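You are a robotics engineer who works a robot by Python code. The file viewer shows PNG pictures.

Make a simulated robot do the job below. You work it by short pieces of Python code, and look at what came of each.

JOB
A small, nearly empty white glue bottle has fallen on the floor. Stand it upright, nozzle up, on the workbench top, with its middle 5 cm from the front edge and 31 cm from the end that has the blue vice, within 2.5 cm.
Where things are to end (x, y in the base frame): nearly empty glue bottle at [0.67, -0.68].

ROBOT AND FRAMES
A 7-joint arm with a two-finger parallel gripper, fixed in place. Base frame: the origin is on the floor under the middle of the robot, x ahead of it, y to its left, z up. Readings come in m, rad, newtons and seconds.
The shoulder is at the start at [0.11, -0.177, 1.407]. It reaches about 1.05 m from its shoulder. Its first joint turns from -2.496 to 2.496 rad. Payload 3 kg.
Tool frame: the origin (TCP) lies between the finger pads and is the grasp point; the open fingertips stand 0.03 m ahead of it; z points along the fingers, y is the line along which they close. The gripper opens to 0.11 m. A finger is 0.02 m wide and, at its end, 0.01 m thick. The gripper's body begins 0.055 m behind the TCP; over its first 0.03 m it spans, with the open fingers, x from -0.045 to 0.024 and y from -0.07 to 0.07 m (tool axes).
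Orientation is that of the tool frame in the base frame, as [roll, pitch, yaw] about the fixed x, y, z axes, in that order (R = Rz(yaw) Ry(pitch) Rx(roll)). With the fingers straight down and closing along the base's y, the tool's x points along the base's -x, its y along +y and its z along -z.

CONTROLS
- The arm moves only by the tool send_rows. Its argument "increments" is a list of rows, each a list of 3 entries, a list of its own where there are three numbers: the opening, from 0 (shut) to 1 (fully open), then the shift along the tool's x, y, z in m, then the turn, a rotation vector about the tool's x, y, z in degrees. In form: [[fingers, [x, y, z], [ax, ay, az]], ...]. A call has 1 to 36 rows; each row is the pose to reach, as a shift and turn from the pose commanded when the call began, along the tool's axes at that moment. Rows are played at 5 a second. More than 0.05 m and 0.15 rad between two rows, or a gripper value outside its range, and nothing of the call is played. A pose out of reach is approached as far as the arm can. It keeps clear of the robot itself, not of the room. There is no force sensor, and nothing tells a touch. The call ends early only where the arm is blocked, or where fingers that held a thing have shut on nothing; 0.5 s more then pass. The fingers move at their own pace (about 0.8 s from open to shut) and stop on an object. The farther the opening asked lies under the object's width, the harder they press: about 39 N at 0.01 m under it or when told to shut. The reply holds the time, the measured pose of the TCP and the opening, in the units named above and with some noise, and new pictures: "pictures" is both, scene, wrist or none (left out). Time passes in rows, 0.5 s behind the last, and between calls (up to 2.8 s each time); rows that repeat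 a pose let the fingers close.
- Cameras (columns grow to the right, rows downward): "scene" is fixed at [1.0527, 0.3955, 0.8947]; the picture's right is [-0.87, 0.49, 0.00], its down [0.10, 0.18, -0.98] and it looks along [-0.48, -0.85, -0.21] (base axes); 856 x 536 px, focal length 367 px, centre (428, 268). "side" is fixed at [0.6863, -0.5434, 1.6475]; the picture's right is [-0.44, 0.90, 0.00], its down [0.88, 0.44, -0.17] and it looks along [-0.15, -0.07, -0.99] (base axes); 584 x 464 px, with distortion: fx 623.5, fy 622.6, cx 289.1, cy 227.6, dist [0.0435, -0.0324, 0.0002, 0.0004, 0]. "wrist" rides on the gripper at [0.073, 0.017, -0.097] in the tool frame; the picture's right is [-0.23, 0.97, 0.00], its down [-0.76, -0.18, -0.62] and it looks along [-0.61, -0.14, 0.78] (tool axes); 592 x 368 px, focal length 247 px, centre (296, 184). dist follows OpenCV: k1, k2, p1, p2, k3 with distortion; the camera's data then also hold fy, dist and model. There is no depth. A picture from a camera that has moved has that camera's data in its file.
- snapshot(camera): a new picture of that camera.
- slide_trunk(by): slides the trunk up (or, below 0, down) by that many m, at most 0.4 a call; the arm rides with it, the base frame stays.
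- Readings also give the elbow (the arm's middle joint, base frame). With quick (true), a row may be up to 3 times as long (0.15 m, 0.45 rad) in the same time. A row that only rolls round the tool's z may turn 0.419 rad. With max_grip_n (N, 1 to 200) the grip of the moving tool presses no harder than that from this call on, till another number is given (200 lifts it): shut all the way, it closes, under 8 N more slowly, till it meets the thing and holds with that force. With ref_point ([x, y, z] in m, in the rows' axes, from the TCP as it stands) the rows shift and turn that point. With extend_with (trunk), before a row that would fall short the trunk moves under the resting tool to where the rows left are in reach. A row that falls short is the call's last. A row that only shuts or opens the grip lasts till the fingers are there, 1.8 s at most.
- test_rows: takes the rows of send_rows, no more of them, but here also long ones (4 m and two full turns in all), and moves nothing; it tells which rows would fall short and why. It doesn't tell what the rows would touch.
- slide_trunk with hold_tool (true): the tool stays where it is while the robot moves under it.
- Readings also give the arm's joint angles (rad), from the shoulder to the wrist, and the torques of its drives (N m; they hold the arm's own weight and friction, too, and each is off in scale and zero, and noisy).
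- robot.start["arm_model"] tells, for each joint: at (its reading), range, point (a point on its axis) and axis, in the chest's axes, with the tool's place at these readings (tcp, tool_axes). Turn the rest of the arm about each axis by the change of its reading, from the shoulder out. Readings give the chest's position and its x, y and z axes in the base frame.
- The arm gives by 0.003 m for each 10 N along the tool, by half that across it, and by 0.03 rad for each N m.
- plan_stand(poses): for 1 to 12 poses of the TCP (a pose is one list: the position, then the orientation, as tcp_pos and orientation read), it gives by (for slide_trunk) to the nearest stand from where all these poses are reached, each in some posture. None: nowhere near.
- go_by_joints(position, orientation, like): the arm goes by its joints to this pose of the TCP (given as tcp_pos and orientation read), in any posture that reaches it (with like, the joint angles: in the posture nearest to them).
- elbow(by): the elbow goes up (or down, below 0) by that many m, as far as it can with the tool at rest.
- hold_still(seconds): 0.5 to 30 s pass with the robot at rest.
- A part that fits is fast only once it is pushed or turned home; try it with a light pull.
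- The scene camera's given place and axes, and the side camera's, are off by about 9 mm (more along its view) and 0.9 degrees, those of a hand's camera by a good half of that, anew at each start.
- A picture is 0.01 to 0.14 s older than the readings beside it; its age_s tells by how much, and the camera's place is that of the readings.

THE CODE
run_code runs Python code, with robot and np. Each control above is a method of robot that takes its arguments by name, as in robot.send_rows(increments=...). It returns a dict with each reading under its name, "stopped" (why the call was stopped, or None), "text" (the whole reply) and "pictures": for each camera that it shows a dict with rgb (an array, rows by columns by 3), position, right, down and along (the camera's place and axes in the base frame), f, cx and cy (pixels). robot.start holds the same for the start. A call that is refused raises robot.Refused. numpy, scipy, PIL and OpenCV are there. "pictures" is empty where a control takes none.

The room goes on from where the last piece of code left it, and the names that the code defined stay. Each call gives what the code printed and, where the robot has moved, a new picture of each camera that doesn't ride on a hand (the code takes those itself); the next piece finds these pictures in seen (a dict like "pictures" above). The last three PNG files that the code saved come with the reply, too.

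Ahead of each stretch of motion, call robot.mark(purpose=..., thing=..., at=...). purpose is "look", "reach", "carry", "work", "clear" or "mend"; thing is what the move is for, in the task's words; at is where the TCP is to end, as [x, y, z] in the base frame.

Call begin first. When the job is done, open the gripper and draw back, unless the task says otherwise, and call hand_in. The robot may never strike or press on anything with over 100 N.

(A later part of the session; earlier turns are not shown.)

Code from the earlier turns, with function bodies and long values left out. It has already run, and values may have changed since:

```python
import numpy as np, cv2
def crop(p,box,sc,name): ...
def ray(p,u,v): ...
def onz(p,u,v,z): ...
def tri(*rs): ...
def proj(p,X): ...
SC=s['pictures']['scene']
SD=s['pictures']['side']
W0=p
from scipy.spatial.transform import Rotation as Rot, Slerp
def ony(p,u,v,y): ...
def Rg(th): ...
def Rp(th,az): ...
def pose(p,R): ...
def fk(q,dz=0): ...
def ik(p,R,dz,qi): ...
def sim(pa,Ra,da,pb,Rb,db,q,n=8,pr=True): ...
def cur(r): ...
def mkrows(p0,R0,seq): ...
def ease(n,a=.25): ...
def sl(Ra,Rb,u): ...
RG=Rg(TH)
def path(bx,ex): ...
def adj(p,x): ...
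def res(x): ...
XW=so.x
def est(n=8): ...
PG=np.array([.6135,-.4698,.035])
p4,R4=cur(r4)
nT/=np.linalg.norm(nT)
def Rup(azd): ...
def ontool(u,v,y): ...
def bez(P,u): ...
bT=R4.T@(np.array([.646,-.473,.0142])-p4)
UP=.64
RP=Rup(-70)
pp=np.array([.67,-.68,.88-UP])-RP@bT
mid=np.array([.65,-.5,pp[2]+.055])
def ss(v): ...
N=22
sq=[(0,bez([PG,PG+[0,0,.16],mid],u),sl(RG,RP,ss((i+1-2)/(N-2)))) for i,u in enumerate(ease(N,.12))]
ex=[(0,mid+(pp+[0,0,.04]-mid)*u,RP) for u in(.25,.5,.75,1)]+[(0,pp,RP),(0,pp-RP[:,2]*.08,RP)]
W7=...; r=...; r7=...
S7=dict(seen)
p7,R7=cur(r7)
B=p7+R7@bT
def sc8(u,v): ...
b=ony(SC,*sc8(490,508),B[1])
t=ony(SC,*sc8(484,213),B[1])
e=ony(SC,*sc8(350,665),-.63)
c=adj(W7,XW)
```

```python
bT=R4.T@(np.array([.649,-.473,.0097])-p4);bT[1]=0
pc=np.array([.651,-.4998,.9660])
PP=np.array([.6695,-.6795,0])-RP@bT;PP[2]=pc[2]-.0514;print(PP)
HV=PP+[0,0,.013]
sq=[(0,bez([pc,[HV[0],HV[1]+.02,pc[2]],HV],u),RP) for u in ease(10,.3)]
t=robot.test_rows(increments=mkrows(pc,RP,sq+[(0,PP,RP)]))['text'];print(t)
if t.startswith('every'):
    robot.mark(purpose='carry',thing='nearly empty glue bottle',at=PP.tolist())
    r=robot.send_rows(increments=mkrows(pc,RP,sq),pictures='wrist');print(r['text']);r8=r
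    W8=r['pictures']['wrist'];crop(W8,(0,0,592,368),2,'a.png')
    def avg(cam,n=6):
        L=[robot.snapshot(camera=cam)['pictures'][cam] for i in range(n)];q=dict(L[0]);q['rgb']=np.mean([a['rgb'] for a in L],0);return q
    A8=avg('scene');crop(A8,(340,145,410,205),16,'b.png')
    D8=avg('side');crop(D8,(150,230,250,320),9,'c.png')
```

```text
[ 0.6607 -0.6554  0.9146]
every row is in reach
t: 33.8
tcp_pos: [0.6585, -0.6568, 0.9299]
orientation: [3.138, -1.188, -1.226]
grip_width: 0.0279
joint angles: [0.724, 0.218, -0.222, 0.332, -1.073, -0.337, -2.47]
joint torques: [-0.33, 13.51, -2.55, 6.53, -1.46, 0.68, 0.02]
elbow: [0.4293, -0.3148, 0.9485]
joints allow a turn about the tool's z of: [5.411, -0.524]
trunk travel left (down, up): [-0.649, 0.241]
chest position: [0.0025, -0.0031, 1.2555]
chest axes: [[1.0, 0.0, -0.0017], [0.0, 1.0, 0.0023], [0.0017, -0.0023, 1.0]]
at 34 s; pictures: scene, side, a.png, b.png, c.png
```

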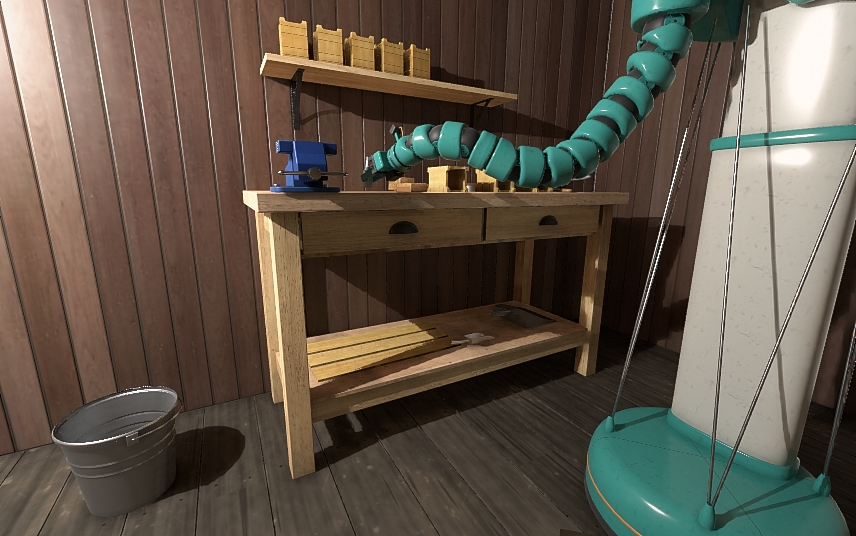

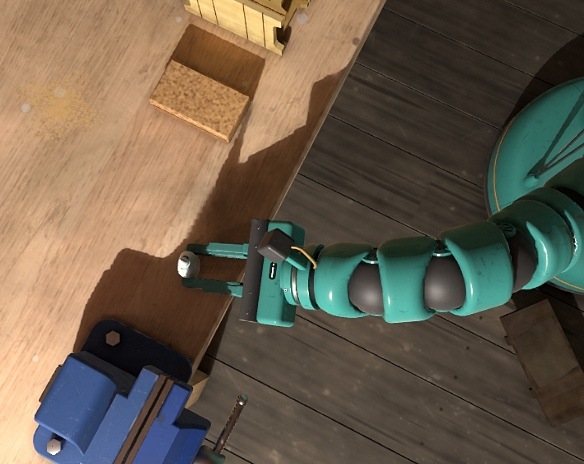

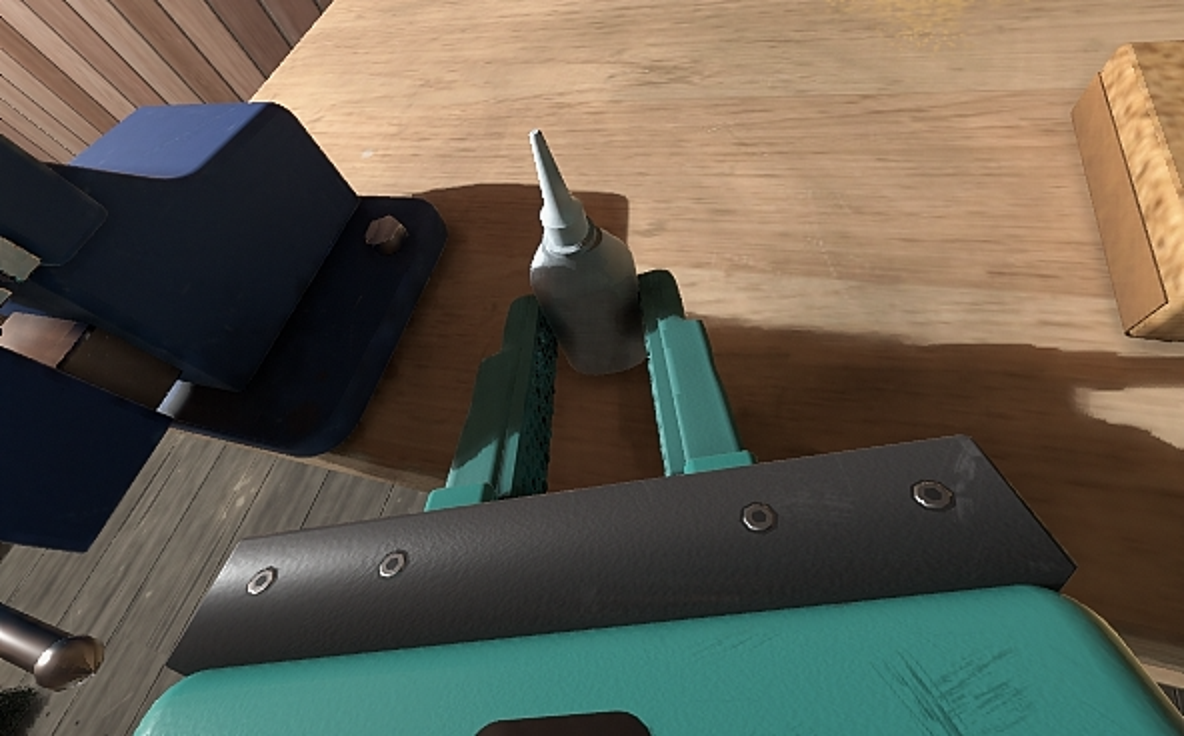

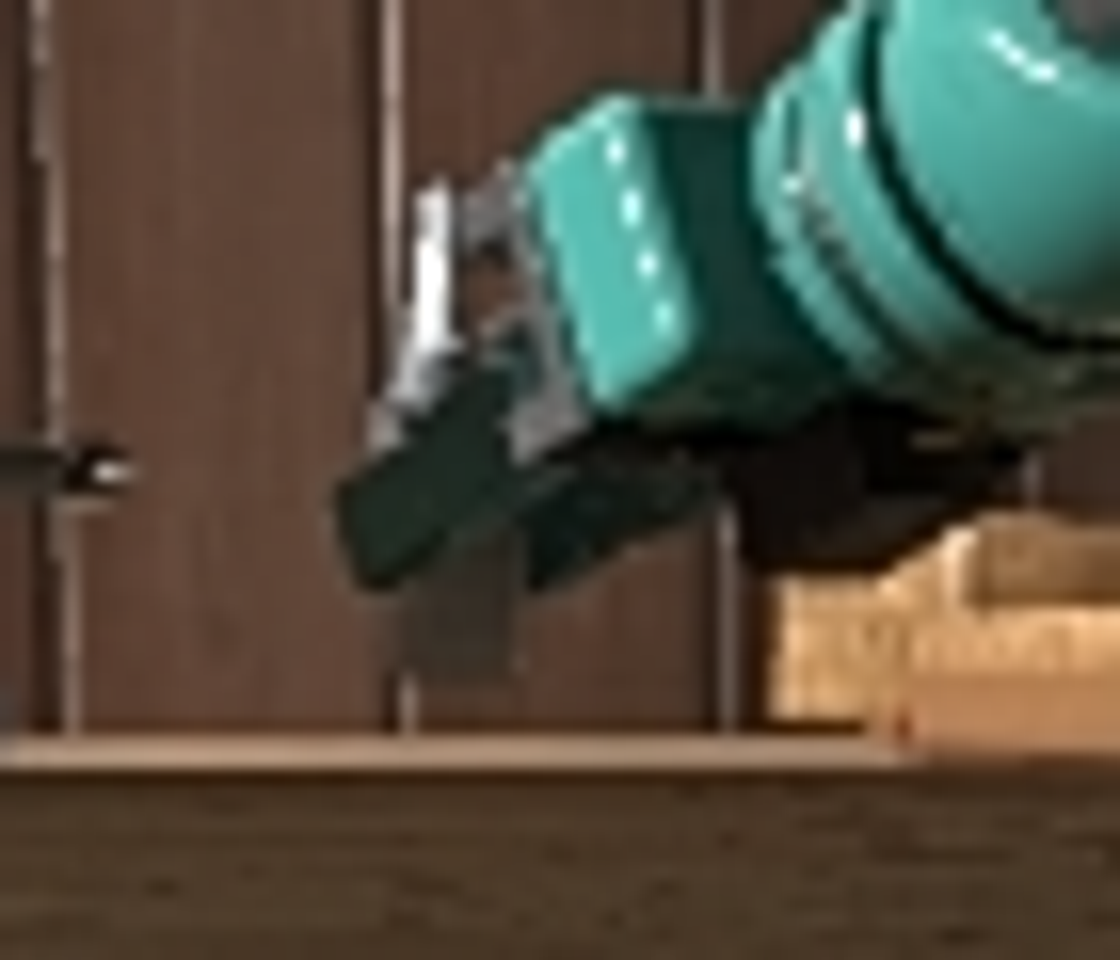

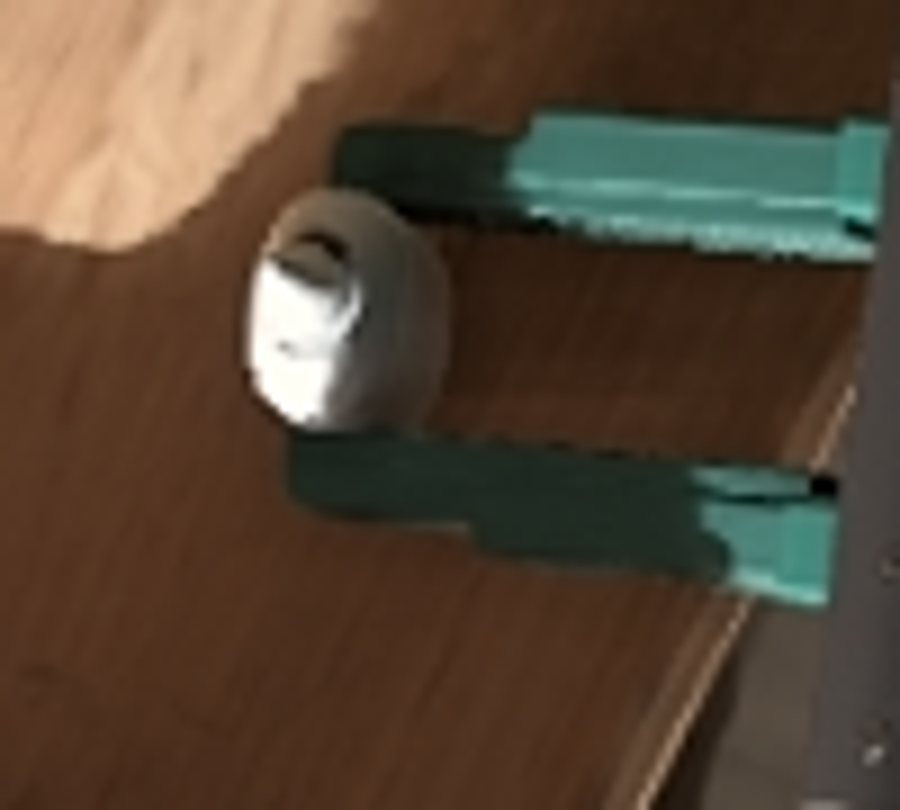

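```python
p8,R8=cur(r8);print(est(1)[0],p8,p8+R8@bT,R8@nT)
a=A8['rgb']
for col in(345,355,365,369,380): print(col,np.round(a[184:197,col,0]).astype(int))
print('R-G',np.round(a[184:192,367:372,0].mean(1)-a[184:192,367:372,1].mean(1),1))
c7,c8=adj(W7,XW),adj(W8,XW)
print('cork bottom',tri(ray(c7,992/2,116/2),ray(c8,1127/2,335/2)))
print('cork far bottom',tri(ray(SD,300/2,207/2),ray(c8,1072/2,113/2)))
print('bolt',tri(ray(c7,507/2,87/2),ray(c8,385/2,230/2)))
print('shadow corner',tri(ray(c7,674/2,70/2),ray(c8,627/2,195/2)))
for v in(187.5,193): print(ony(SC,368,v,-.675),ony(SC,368,v,-.63))
print('edge',[onz(c8,u/2,v/2,.878) for u,v in[(340,455),(440,482),(1150,660)]],'end',[onz(c8,u/2,v/2,.878) for u,v in[(250,100),(333,2)]])
```

```text
[ 0.6607 -0.6554  0.9289] [ 0.6585 -0.6568  0.9299] [ 0.6671 -0.6811  0.8945] [-0.0005  0.0053  1.    ]
345 [ 88  87  87  89  90  89  87 153 175  56  64  74  74]
355 [ 93  95  96  94  94  94  88 163 178  59  67  70  78]
365 [ 62  62  63  94 127 126 117 154 166  60  69  73  81]
369 [ 55  59  60  64  78  74  71 161 164  61  69  74  79]
380 [ 82  80  80  79  80  80  72 153 155  62  68  72  76]
R-G [ 8.5  8.8 11.2 15.8 20.4 23.1 26.3 29.5]
cork bottom (array([ 0.5116, -0.7198,  0.8759]), [0.0005, 0.0005])
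cork far bottom (array([ 0.5019, -0.8409,  0.8655]), [0.0024, 0.0024])
bolt (array([ 0.7866, -0.7274,  0.8959]), [0.0004, 0.0004])
shadow corner (array([ 0.6889, -0.78  ,  0.8701]), [0.0003, 0.0003])
[ 0.6548 -0.675   0.9021] [ 0.6715 -0.63    0.9018]
[ 0.6554 -0.675   0.8859] [ 0.6721 -0.63    0.8863]
edge [array([ 0.7688, -0.6294,  0.878 ]), array([ 0.723, -0.628,  0.878]), array([ 0.5232, -0.6249,  0.878 ])] end [array([ 0.9765, -0.8514,  0.878 ]), array([ 0.9756, -0.9733,  0.878 ])]
at 34 s; pictures: none, as the robot has not moved
```

```python
PP=HV-[0,0,.0168]
robot.mark(purpose='carry',thing='nearly empty glue bottle',at=PP.tolist())
sq=[(0,HV+(PP-HV)*u,RP) for u in(.3,.62,.87,1)]
r=robot.send_rows(increments=mkrows(HV,RP,sq),pictures='wrist');print(r['text']);r9=r
W9=r['pictures']['wrist'];crop(W9,(0,0,592,368),2,'a.png')
A9=avg('scene');crop(A9,(340,145,410,205),16,'b.png');print(est(1)[0])
a=A9['rgb']
for col in(355,365,367,369,371,380): print(col,np.round(a[184:197,col,0]).astype(int))
```

```text
t: 34.9
tcp_pos: [0.659, -0.6562, 0.9156]
orientation: [3.137, -1.192, -1.226]
grip_width: 0.0279
joint angles: [0.717, 0.215, -0.208, 0.323, -1.077, -0.326, -2.426]
joint torques: [-0.2, 2.7, -2.37, -7.95, -0.4, -1.94, 0.04]
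elbow: [0.4234, -0.3185, 0.9424]
joints allow a turn about the tool's z of: [5.411, -0.524]
trunk travel left (down, up): [-0.649, 0.241]
chest position: [0.0015, -0.0021, 1.255]
chest axes: [[1.0, 0.0, -0.0011], [0.0, 1.0, 0.0018], [0.0011, -0.0018, 1.0]]
[ 0.659  -0.6559  0.9146]
355 [ 94  95  97  95  96  93  88 163 180  58  64  69  78]
365 [28 17 21 33 33 34 38 37 74 63 68 72 80]
367 [16 31 29 29 29 29 28 29 67 65 70 74 79]
369 [29 32 34 33 34 34 34 34 67 66 68 73 79]
371 [30 32 34 31 34 36 36 37 66 64 69 72 80]
380 [ 79  79  80  79  79  78  72 148 152  61  67  71  76]
at 35 s; pictures: scene, side, a.png, b.png
```

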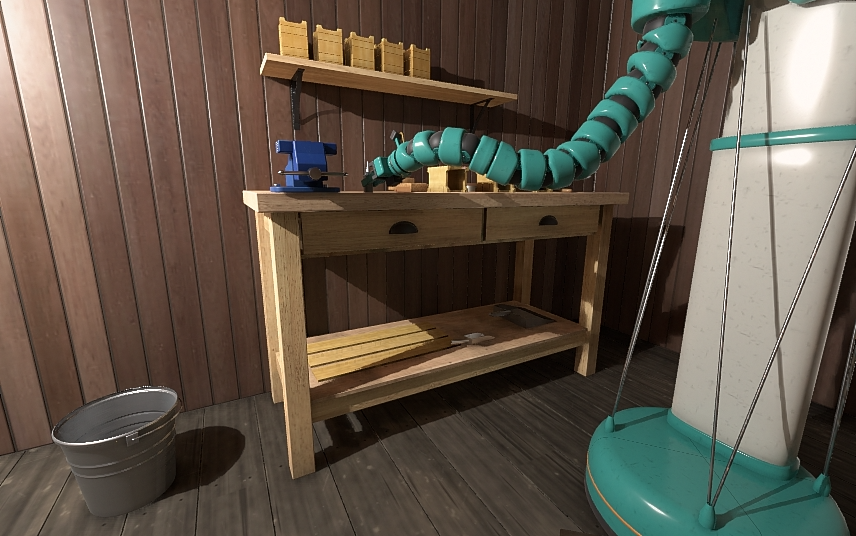

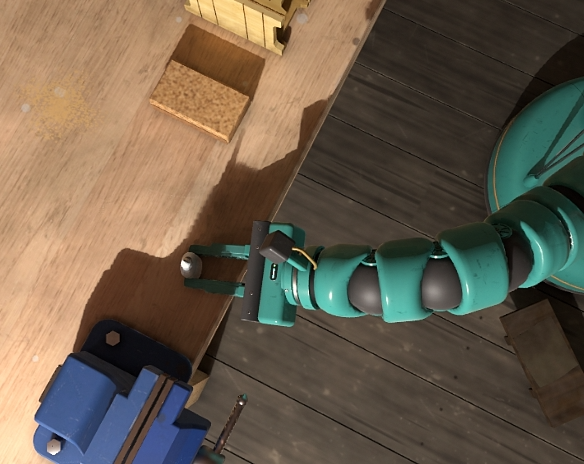

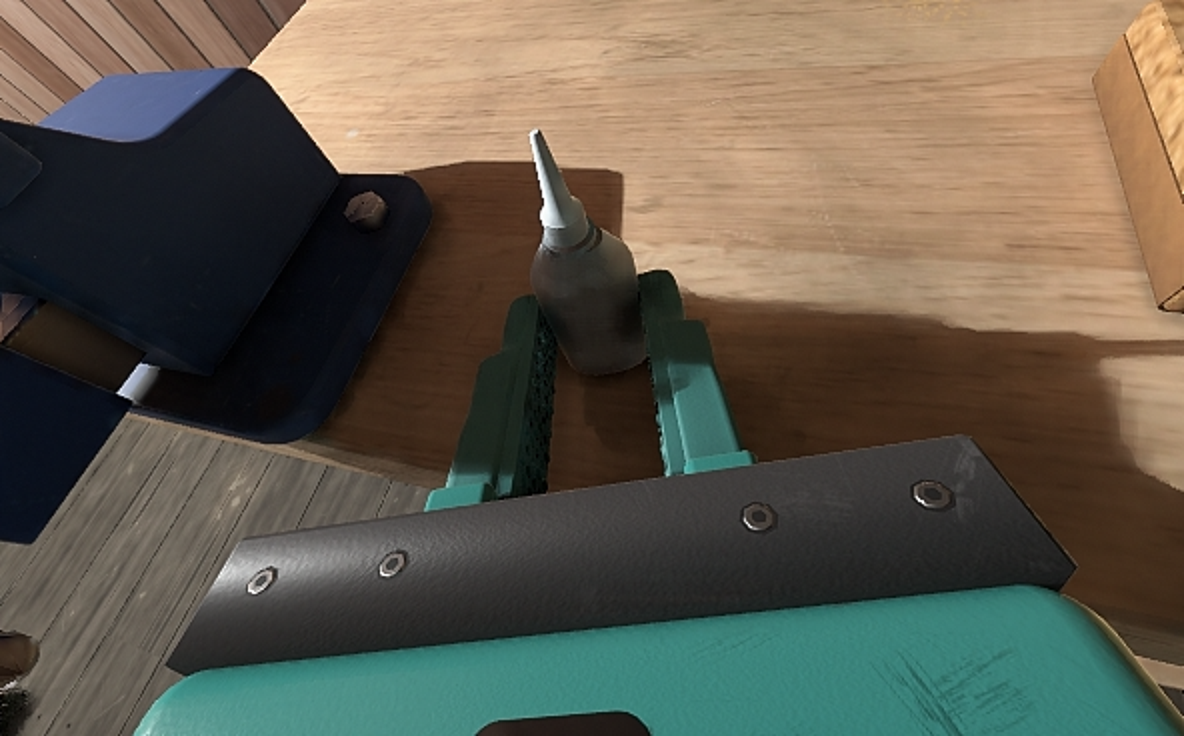

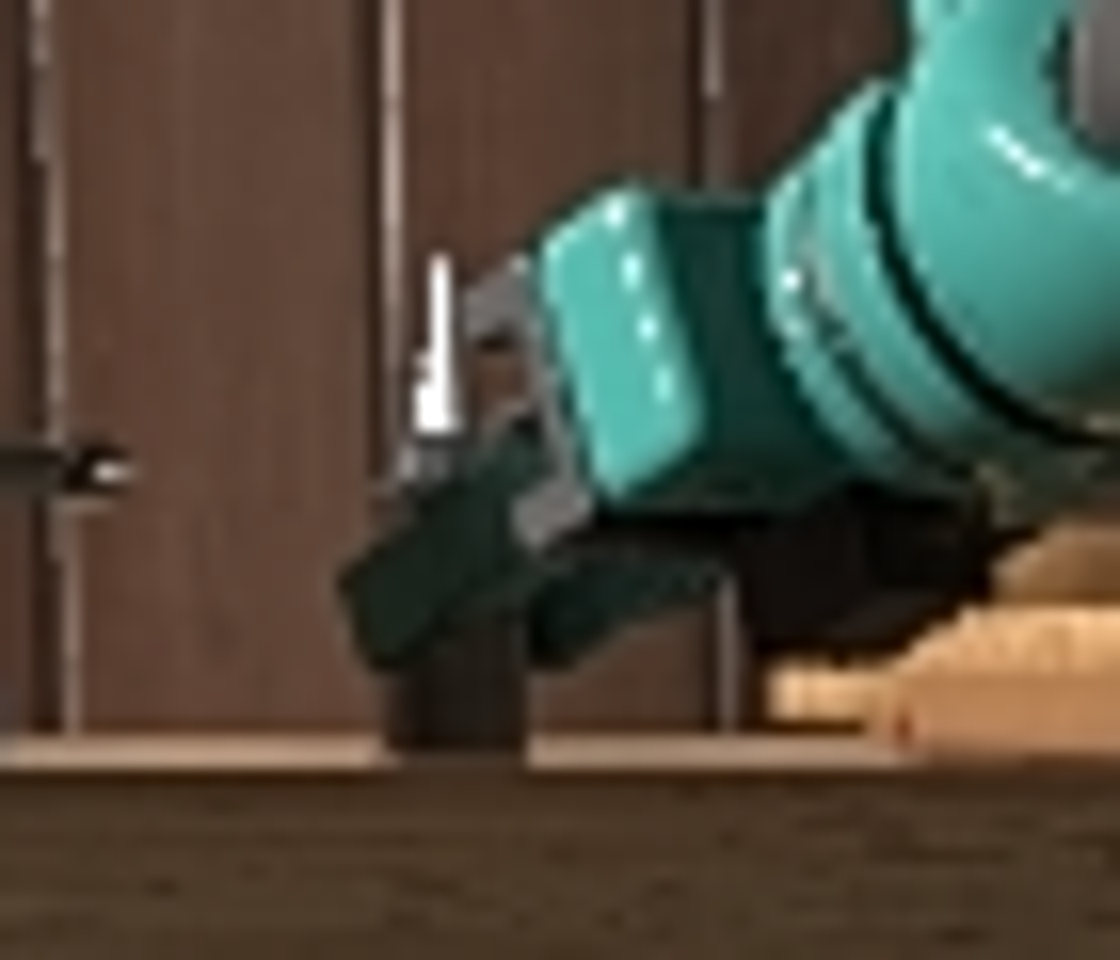

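```python
OUT=PP-RP[:,2]*.13+[0,0,.03]
sq=[(.33,PP,RP),(.55,PP,RP)]+[(.55+.45*u,PP+(OUT-PP)*u,RP) for u in ease(7,.35)]
t=robot.test_rows(increments=mkrows(PP,RP,sq))['text'];print(t)
if t.startswith('every'):
    robot.mark(purpose='clear',thing='nearly empty glue bottle',at=OUT.tolist())
    r=robot.send_rows(increments=mkrows(PP,RP,sq),pictures='wrist');print(r['text'])
    WA=r['pictures']['wrist'];crop(WA,(0,0,592,368),2,'a.png')
    AA=avg('scene');crop(AA,(340,145,410,205),16,'b.png')
    DA=avg('side');crop(DA,(150,230,250,320),9,'c.png')
```

```text
every row is in reach
t: 37.8
tcp_pos: [0.6191, -0.5422, 0.9912]
orientation: [3.138, -1.192, -1.223]
grip_width: 0.1073
joint angles: [0.471, 0.161, -0.295, 0.471, -1.244, -0.403, -2.735]
joint torques: [-0.46, 11.5, -1.78, 5.04, -1.13, 0.74, 0.03]
elbow: [0.4169, -0.2047, 0.9595]
joints allow a turn about the tool's z of: [5.76, -1.047]
trunk travel left (down, up): [-0.649, 0.241]
chest position: [0.002, -0.0022, 1.2555]
chest axes: [[1.0, -0.0001, -0.0016], [0.0001, 1.0, 0.0018], [0.0016, -0.0018, 1.0]]
at 38 s; pictures: scene, side, a.png, b.png, c.png
```

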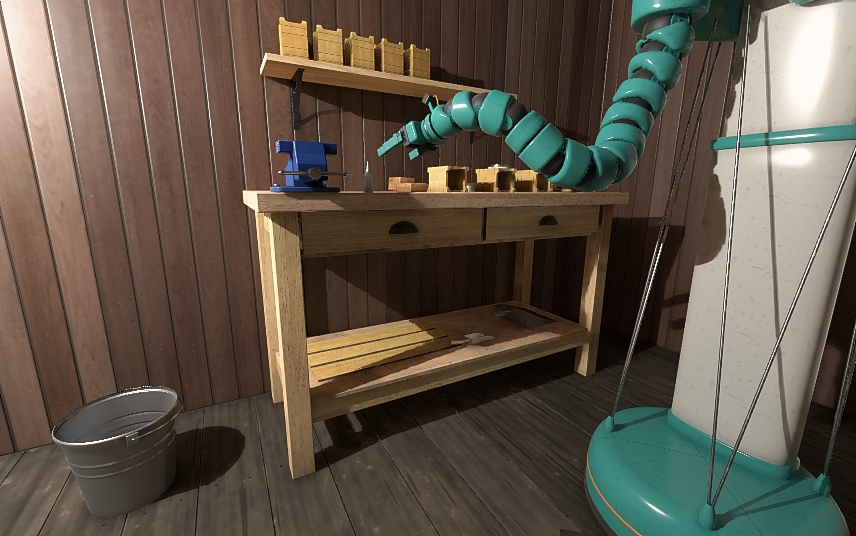

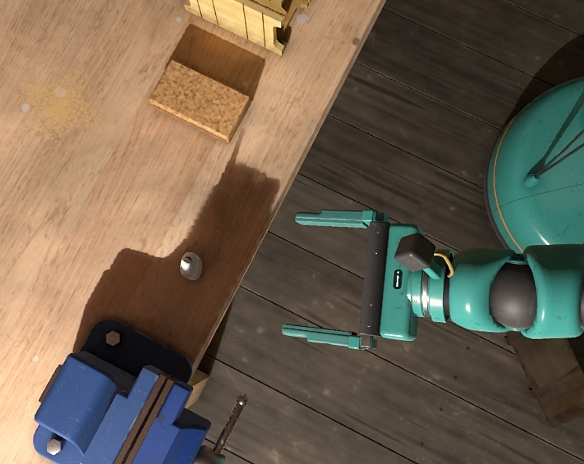

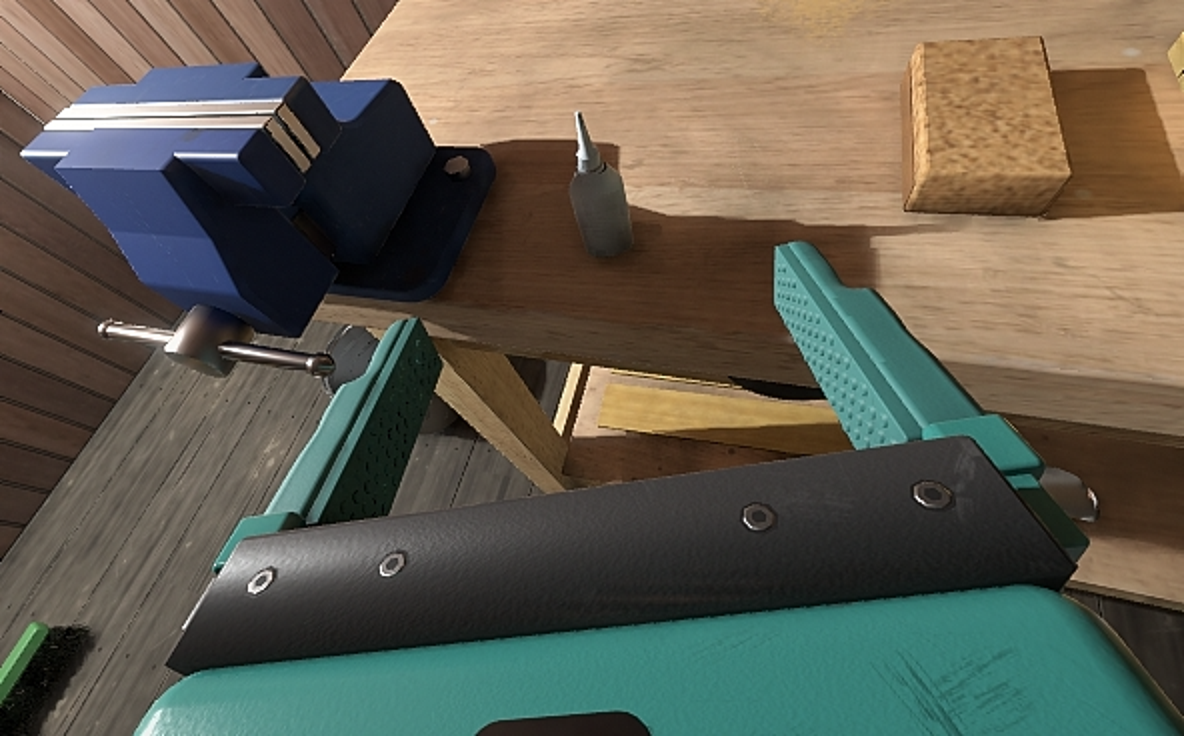

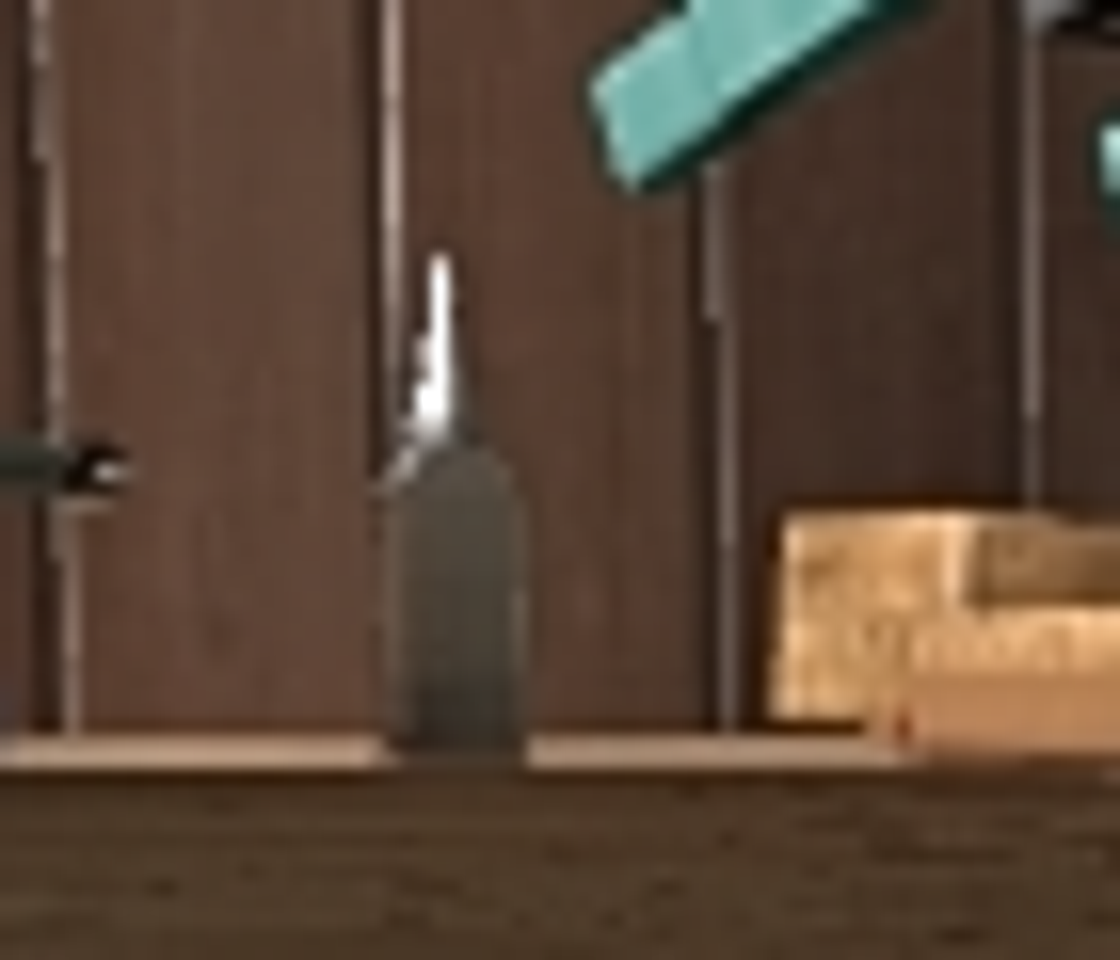

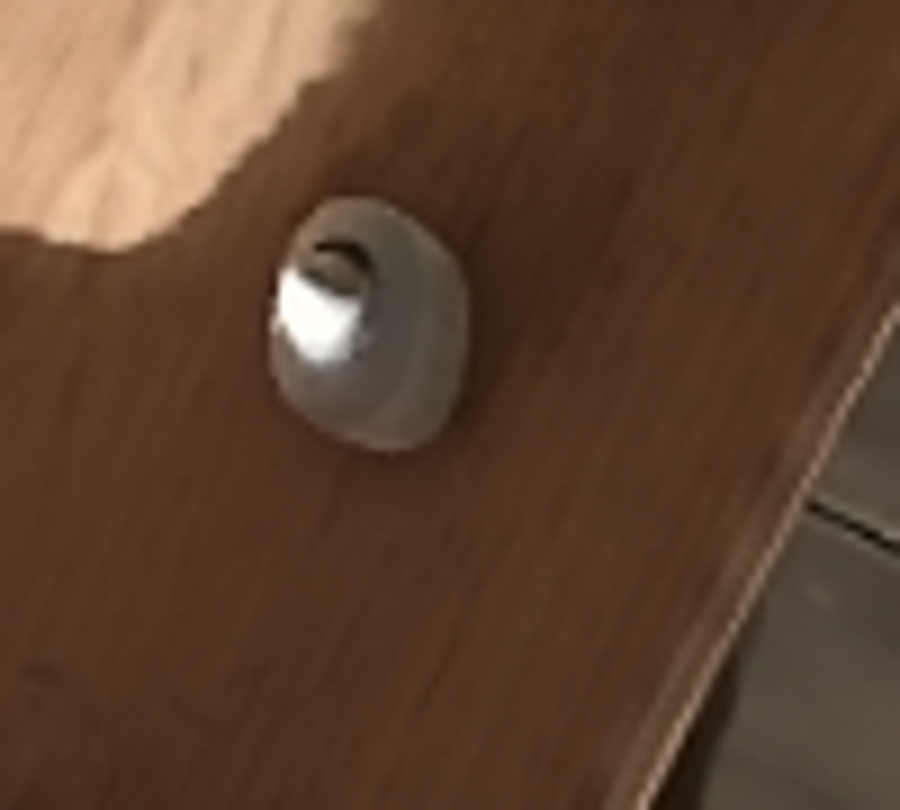

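```python
c=adj(WA,XW);Z=.878
b=onz(c,610/2,245/2,Z);e=onz(c,600/2,321/2,Z);n=onz(c,345/2,73/2,Z)
print('wrist: base',b,'from edge',e[1]-b[1],'from end',n[0]-b[0])
b=onz(SD,150+395/9,230+340/9,Z);e=onz(SD,150+750/9,230+545/9,Z);print('side: base',b,'from edge',e[1]-b[1])
```

```text
wrist: base [ 0.6699 -0.6817  0.878 ] from edge 0.0542404499067094 from end 0.3082066382831896
side: base [ 0.6662 -0.6849  0.878 ] from edge 0.05659566976262487
at 38 s; pictures: none, as the robot has not moved
```

Request:
hand_in()

```text
Handed in.
```

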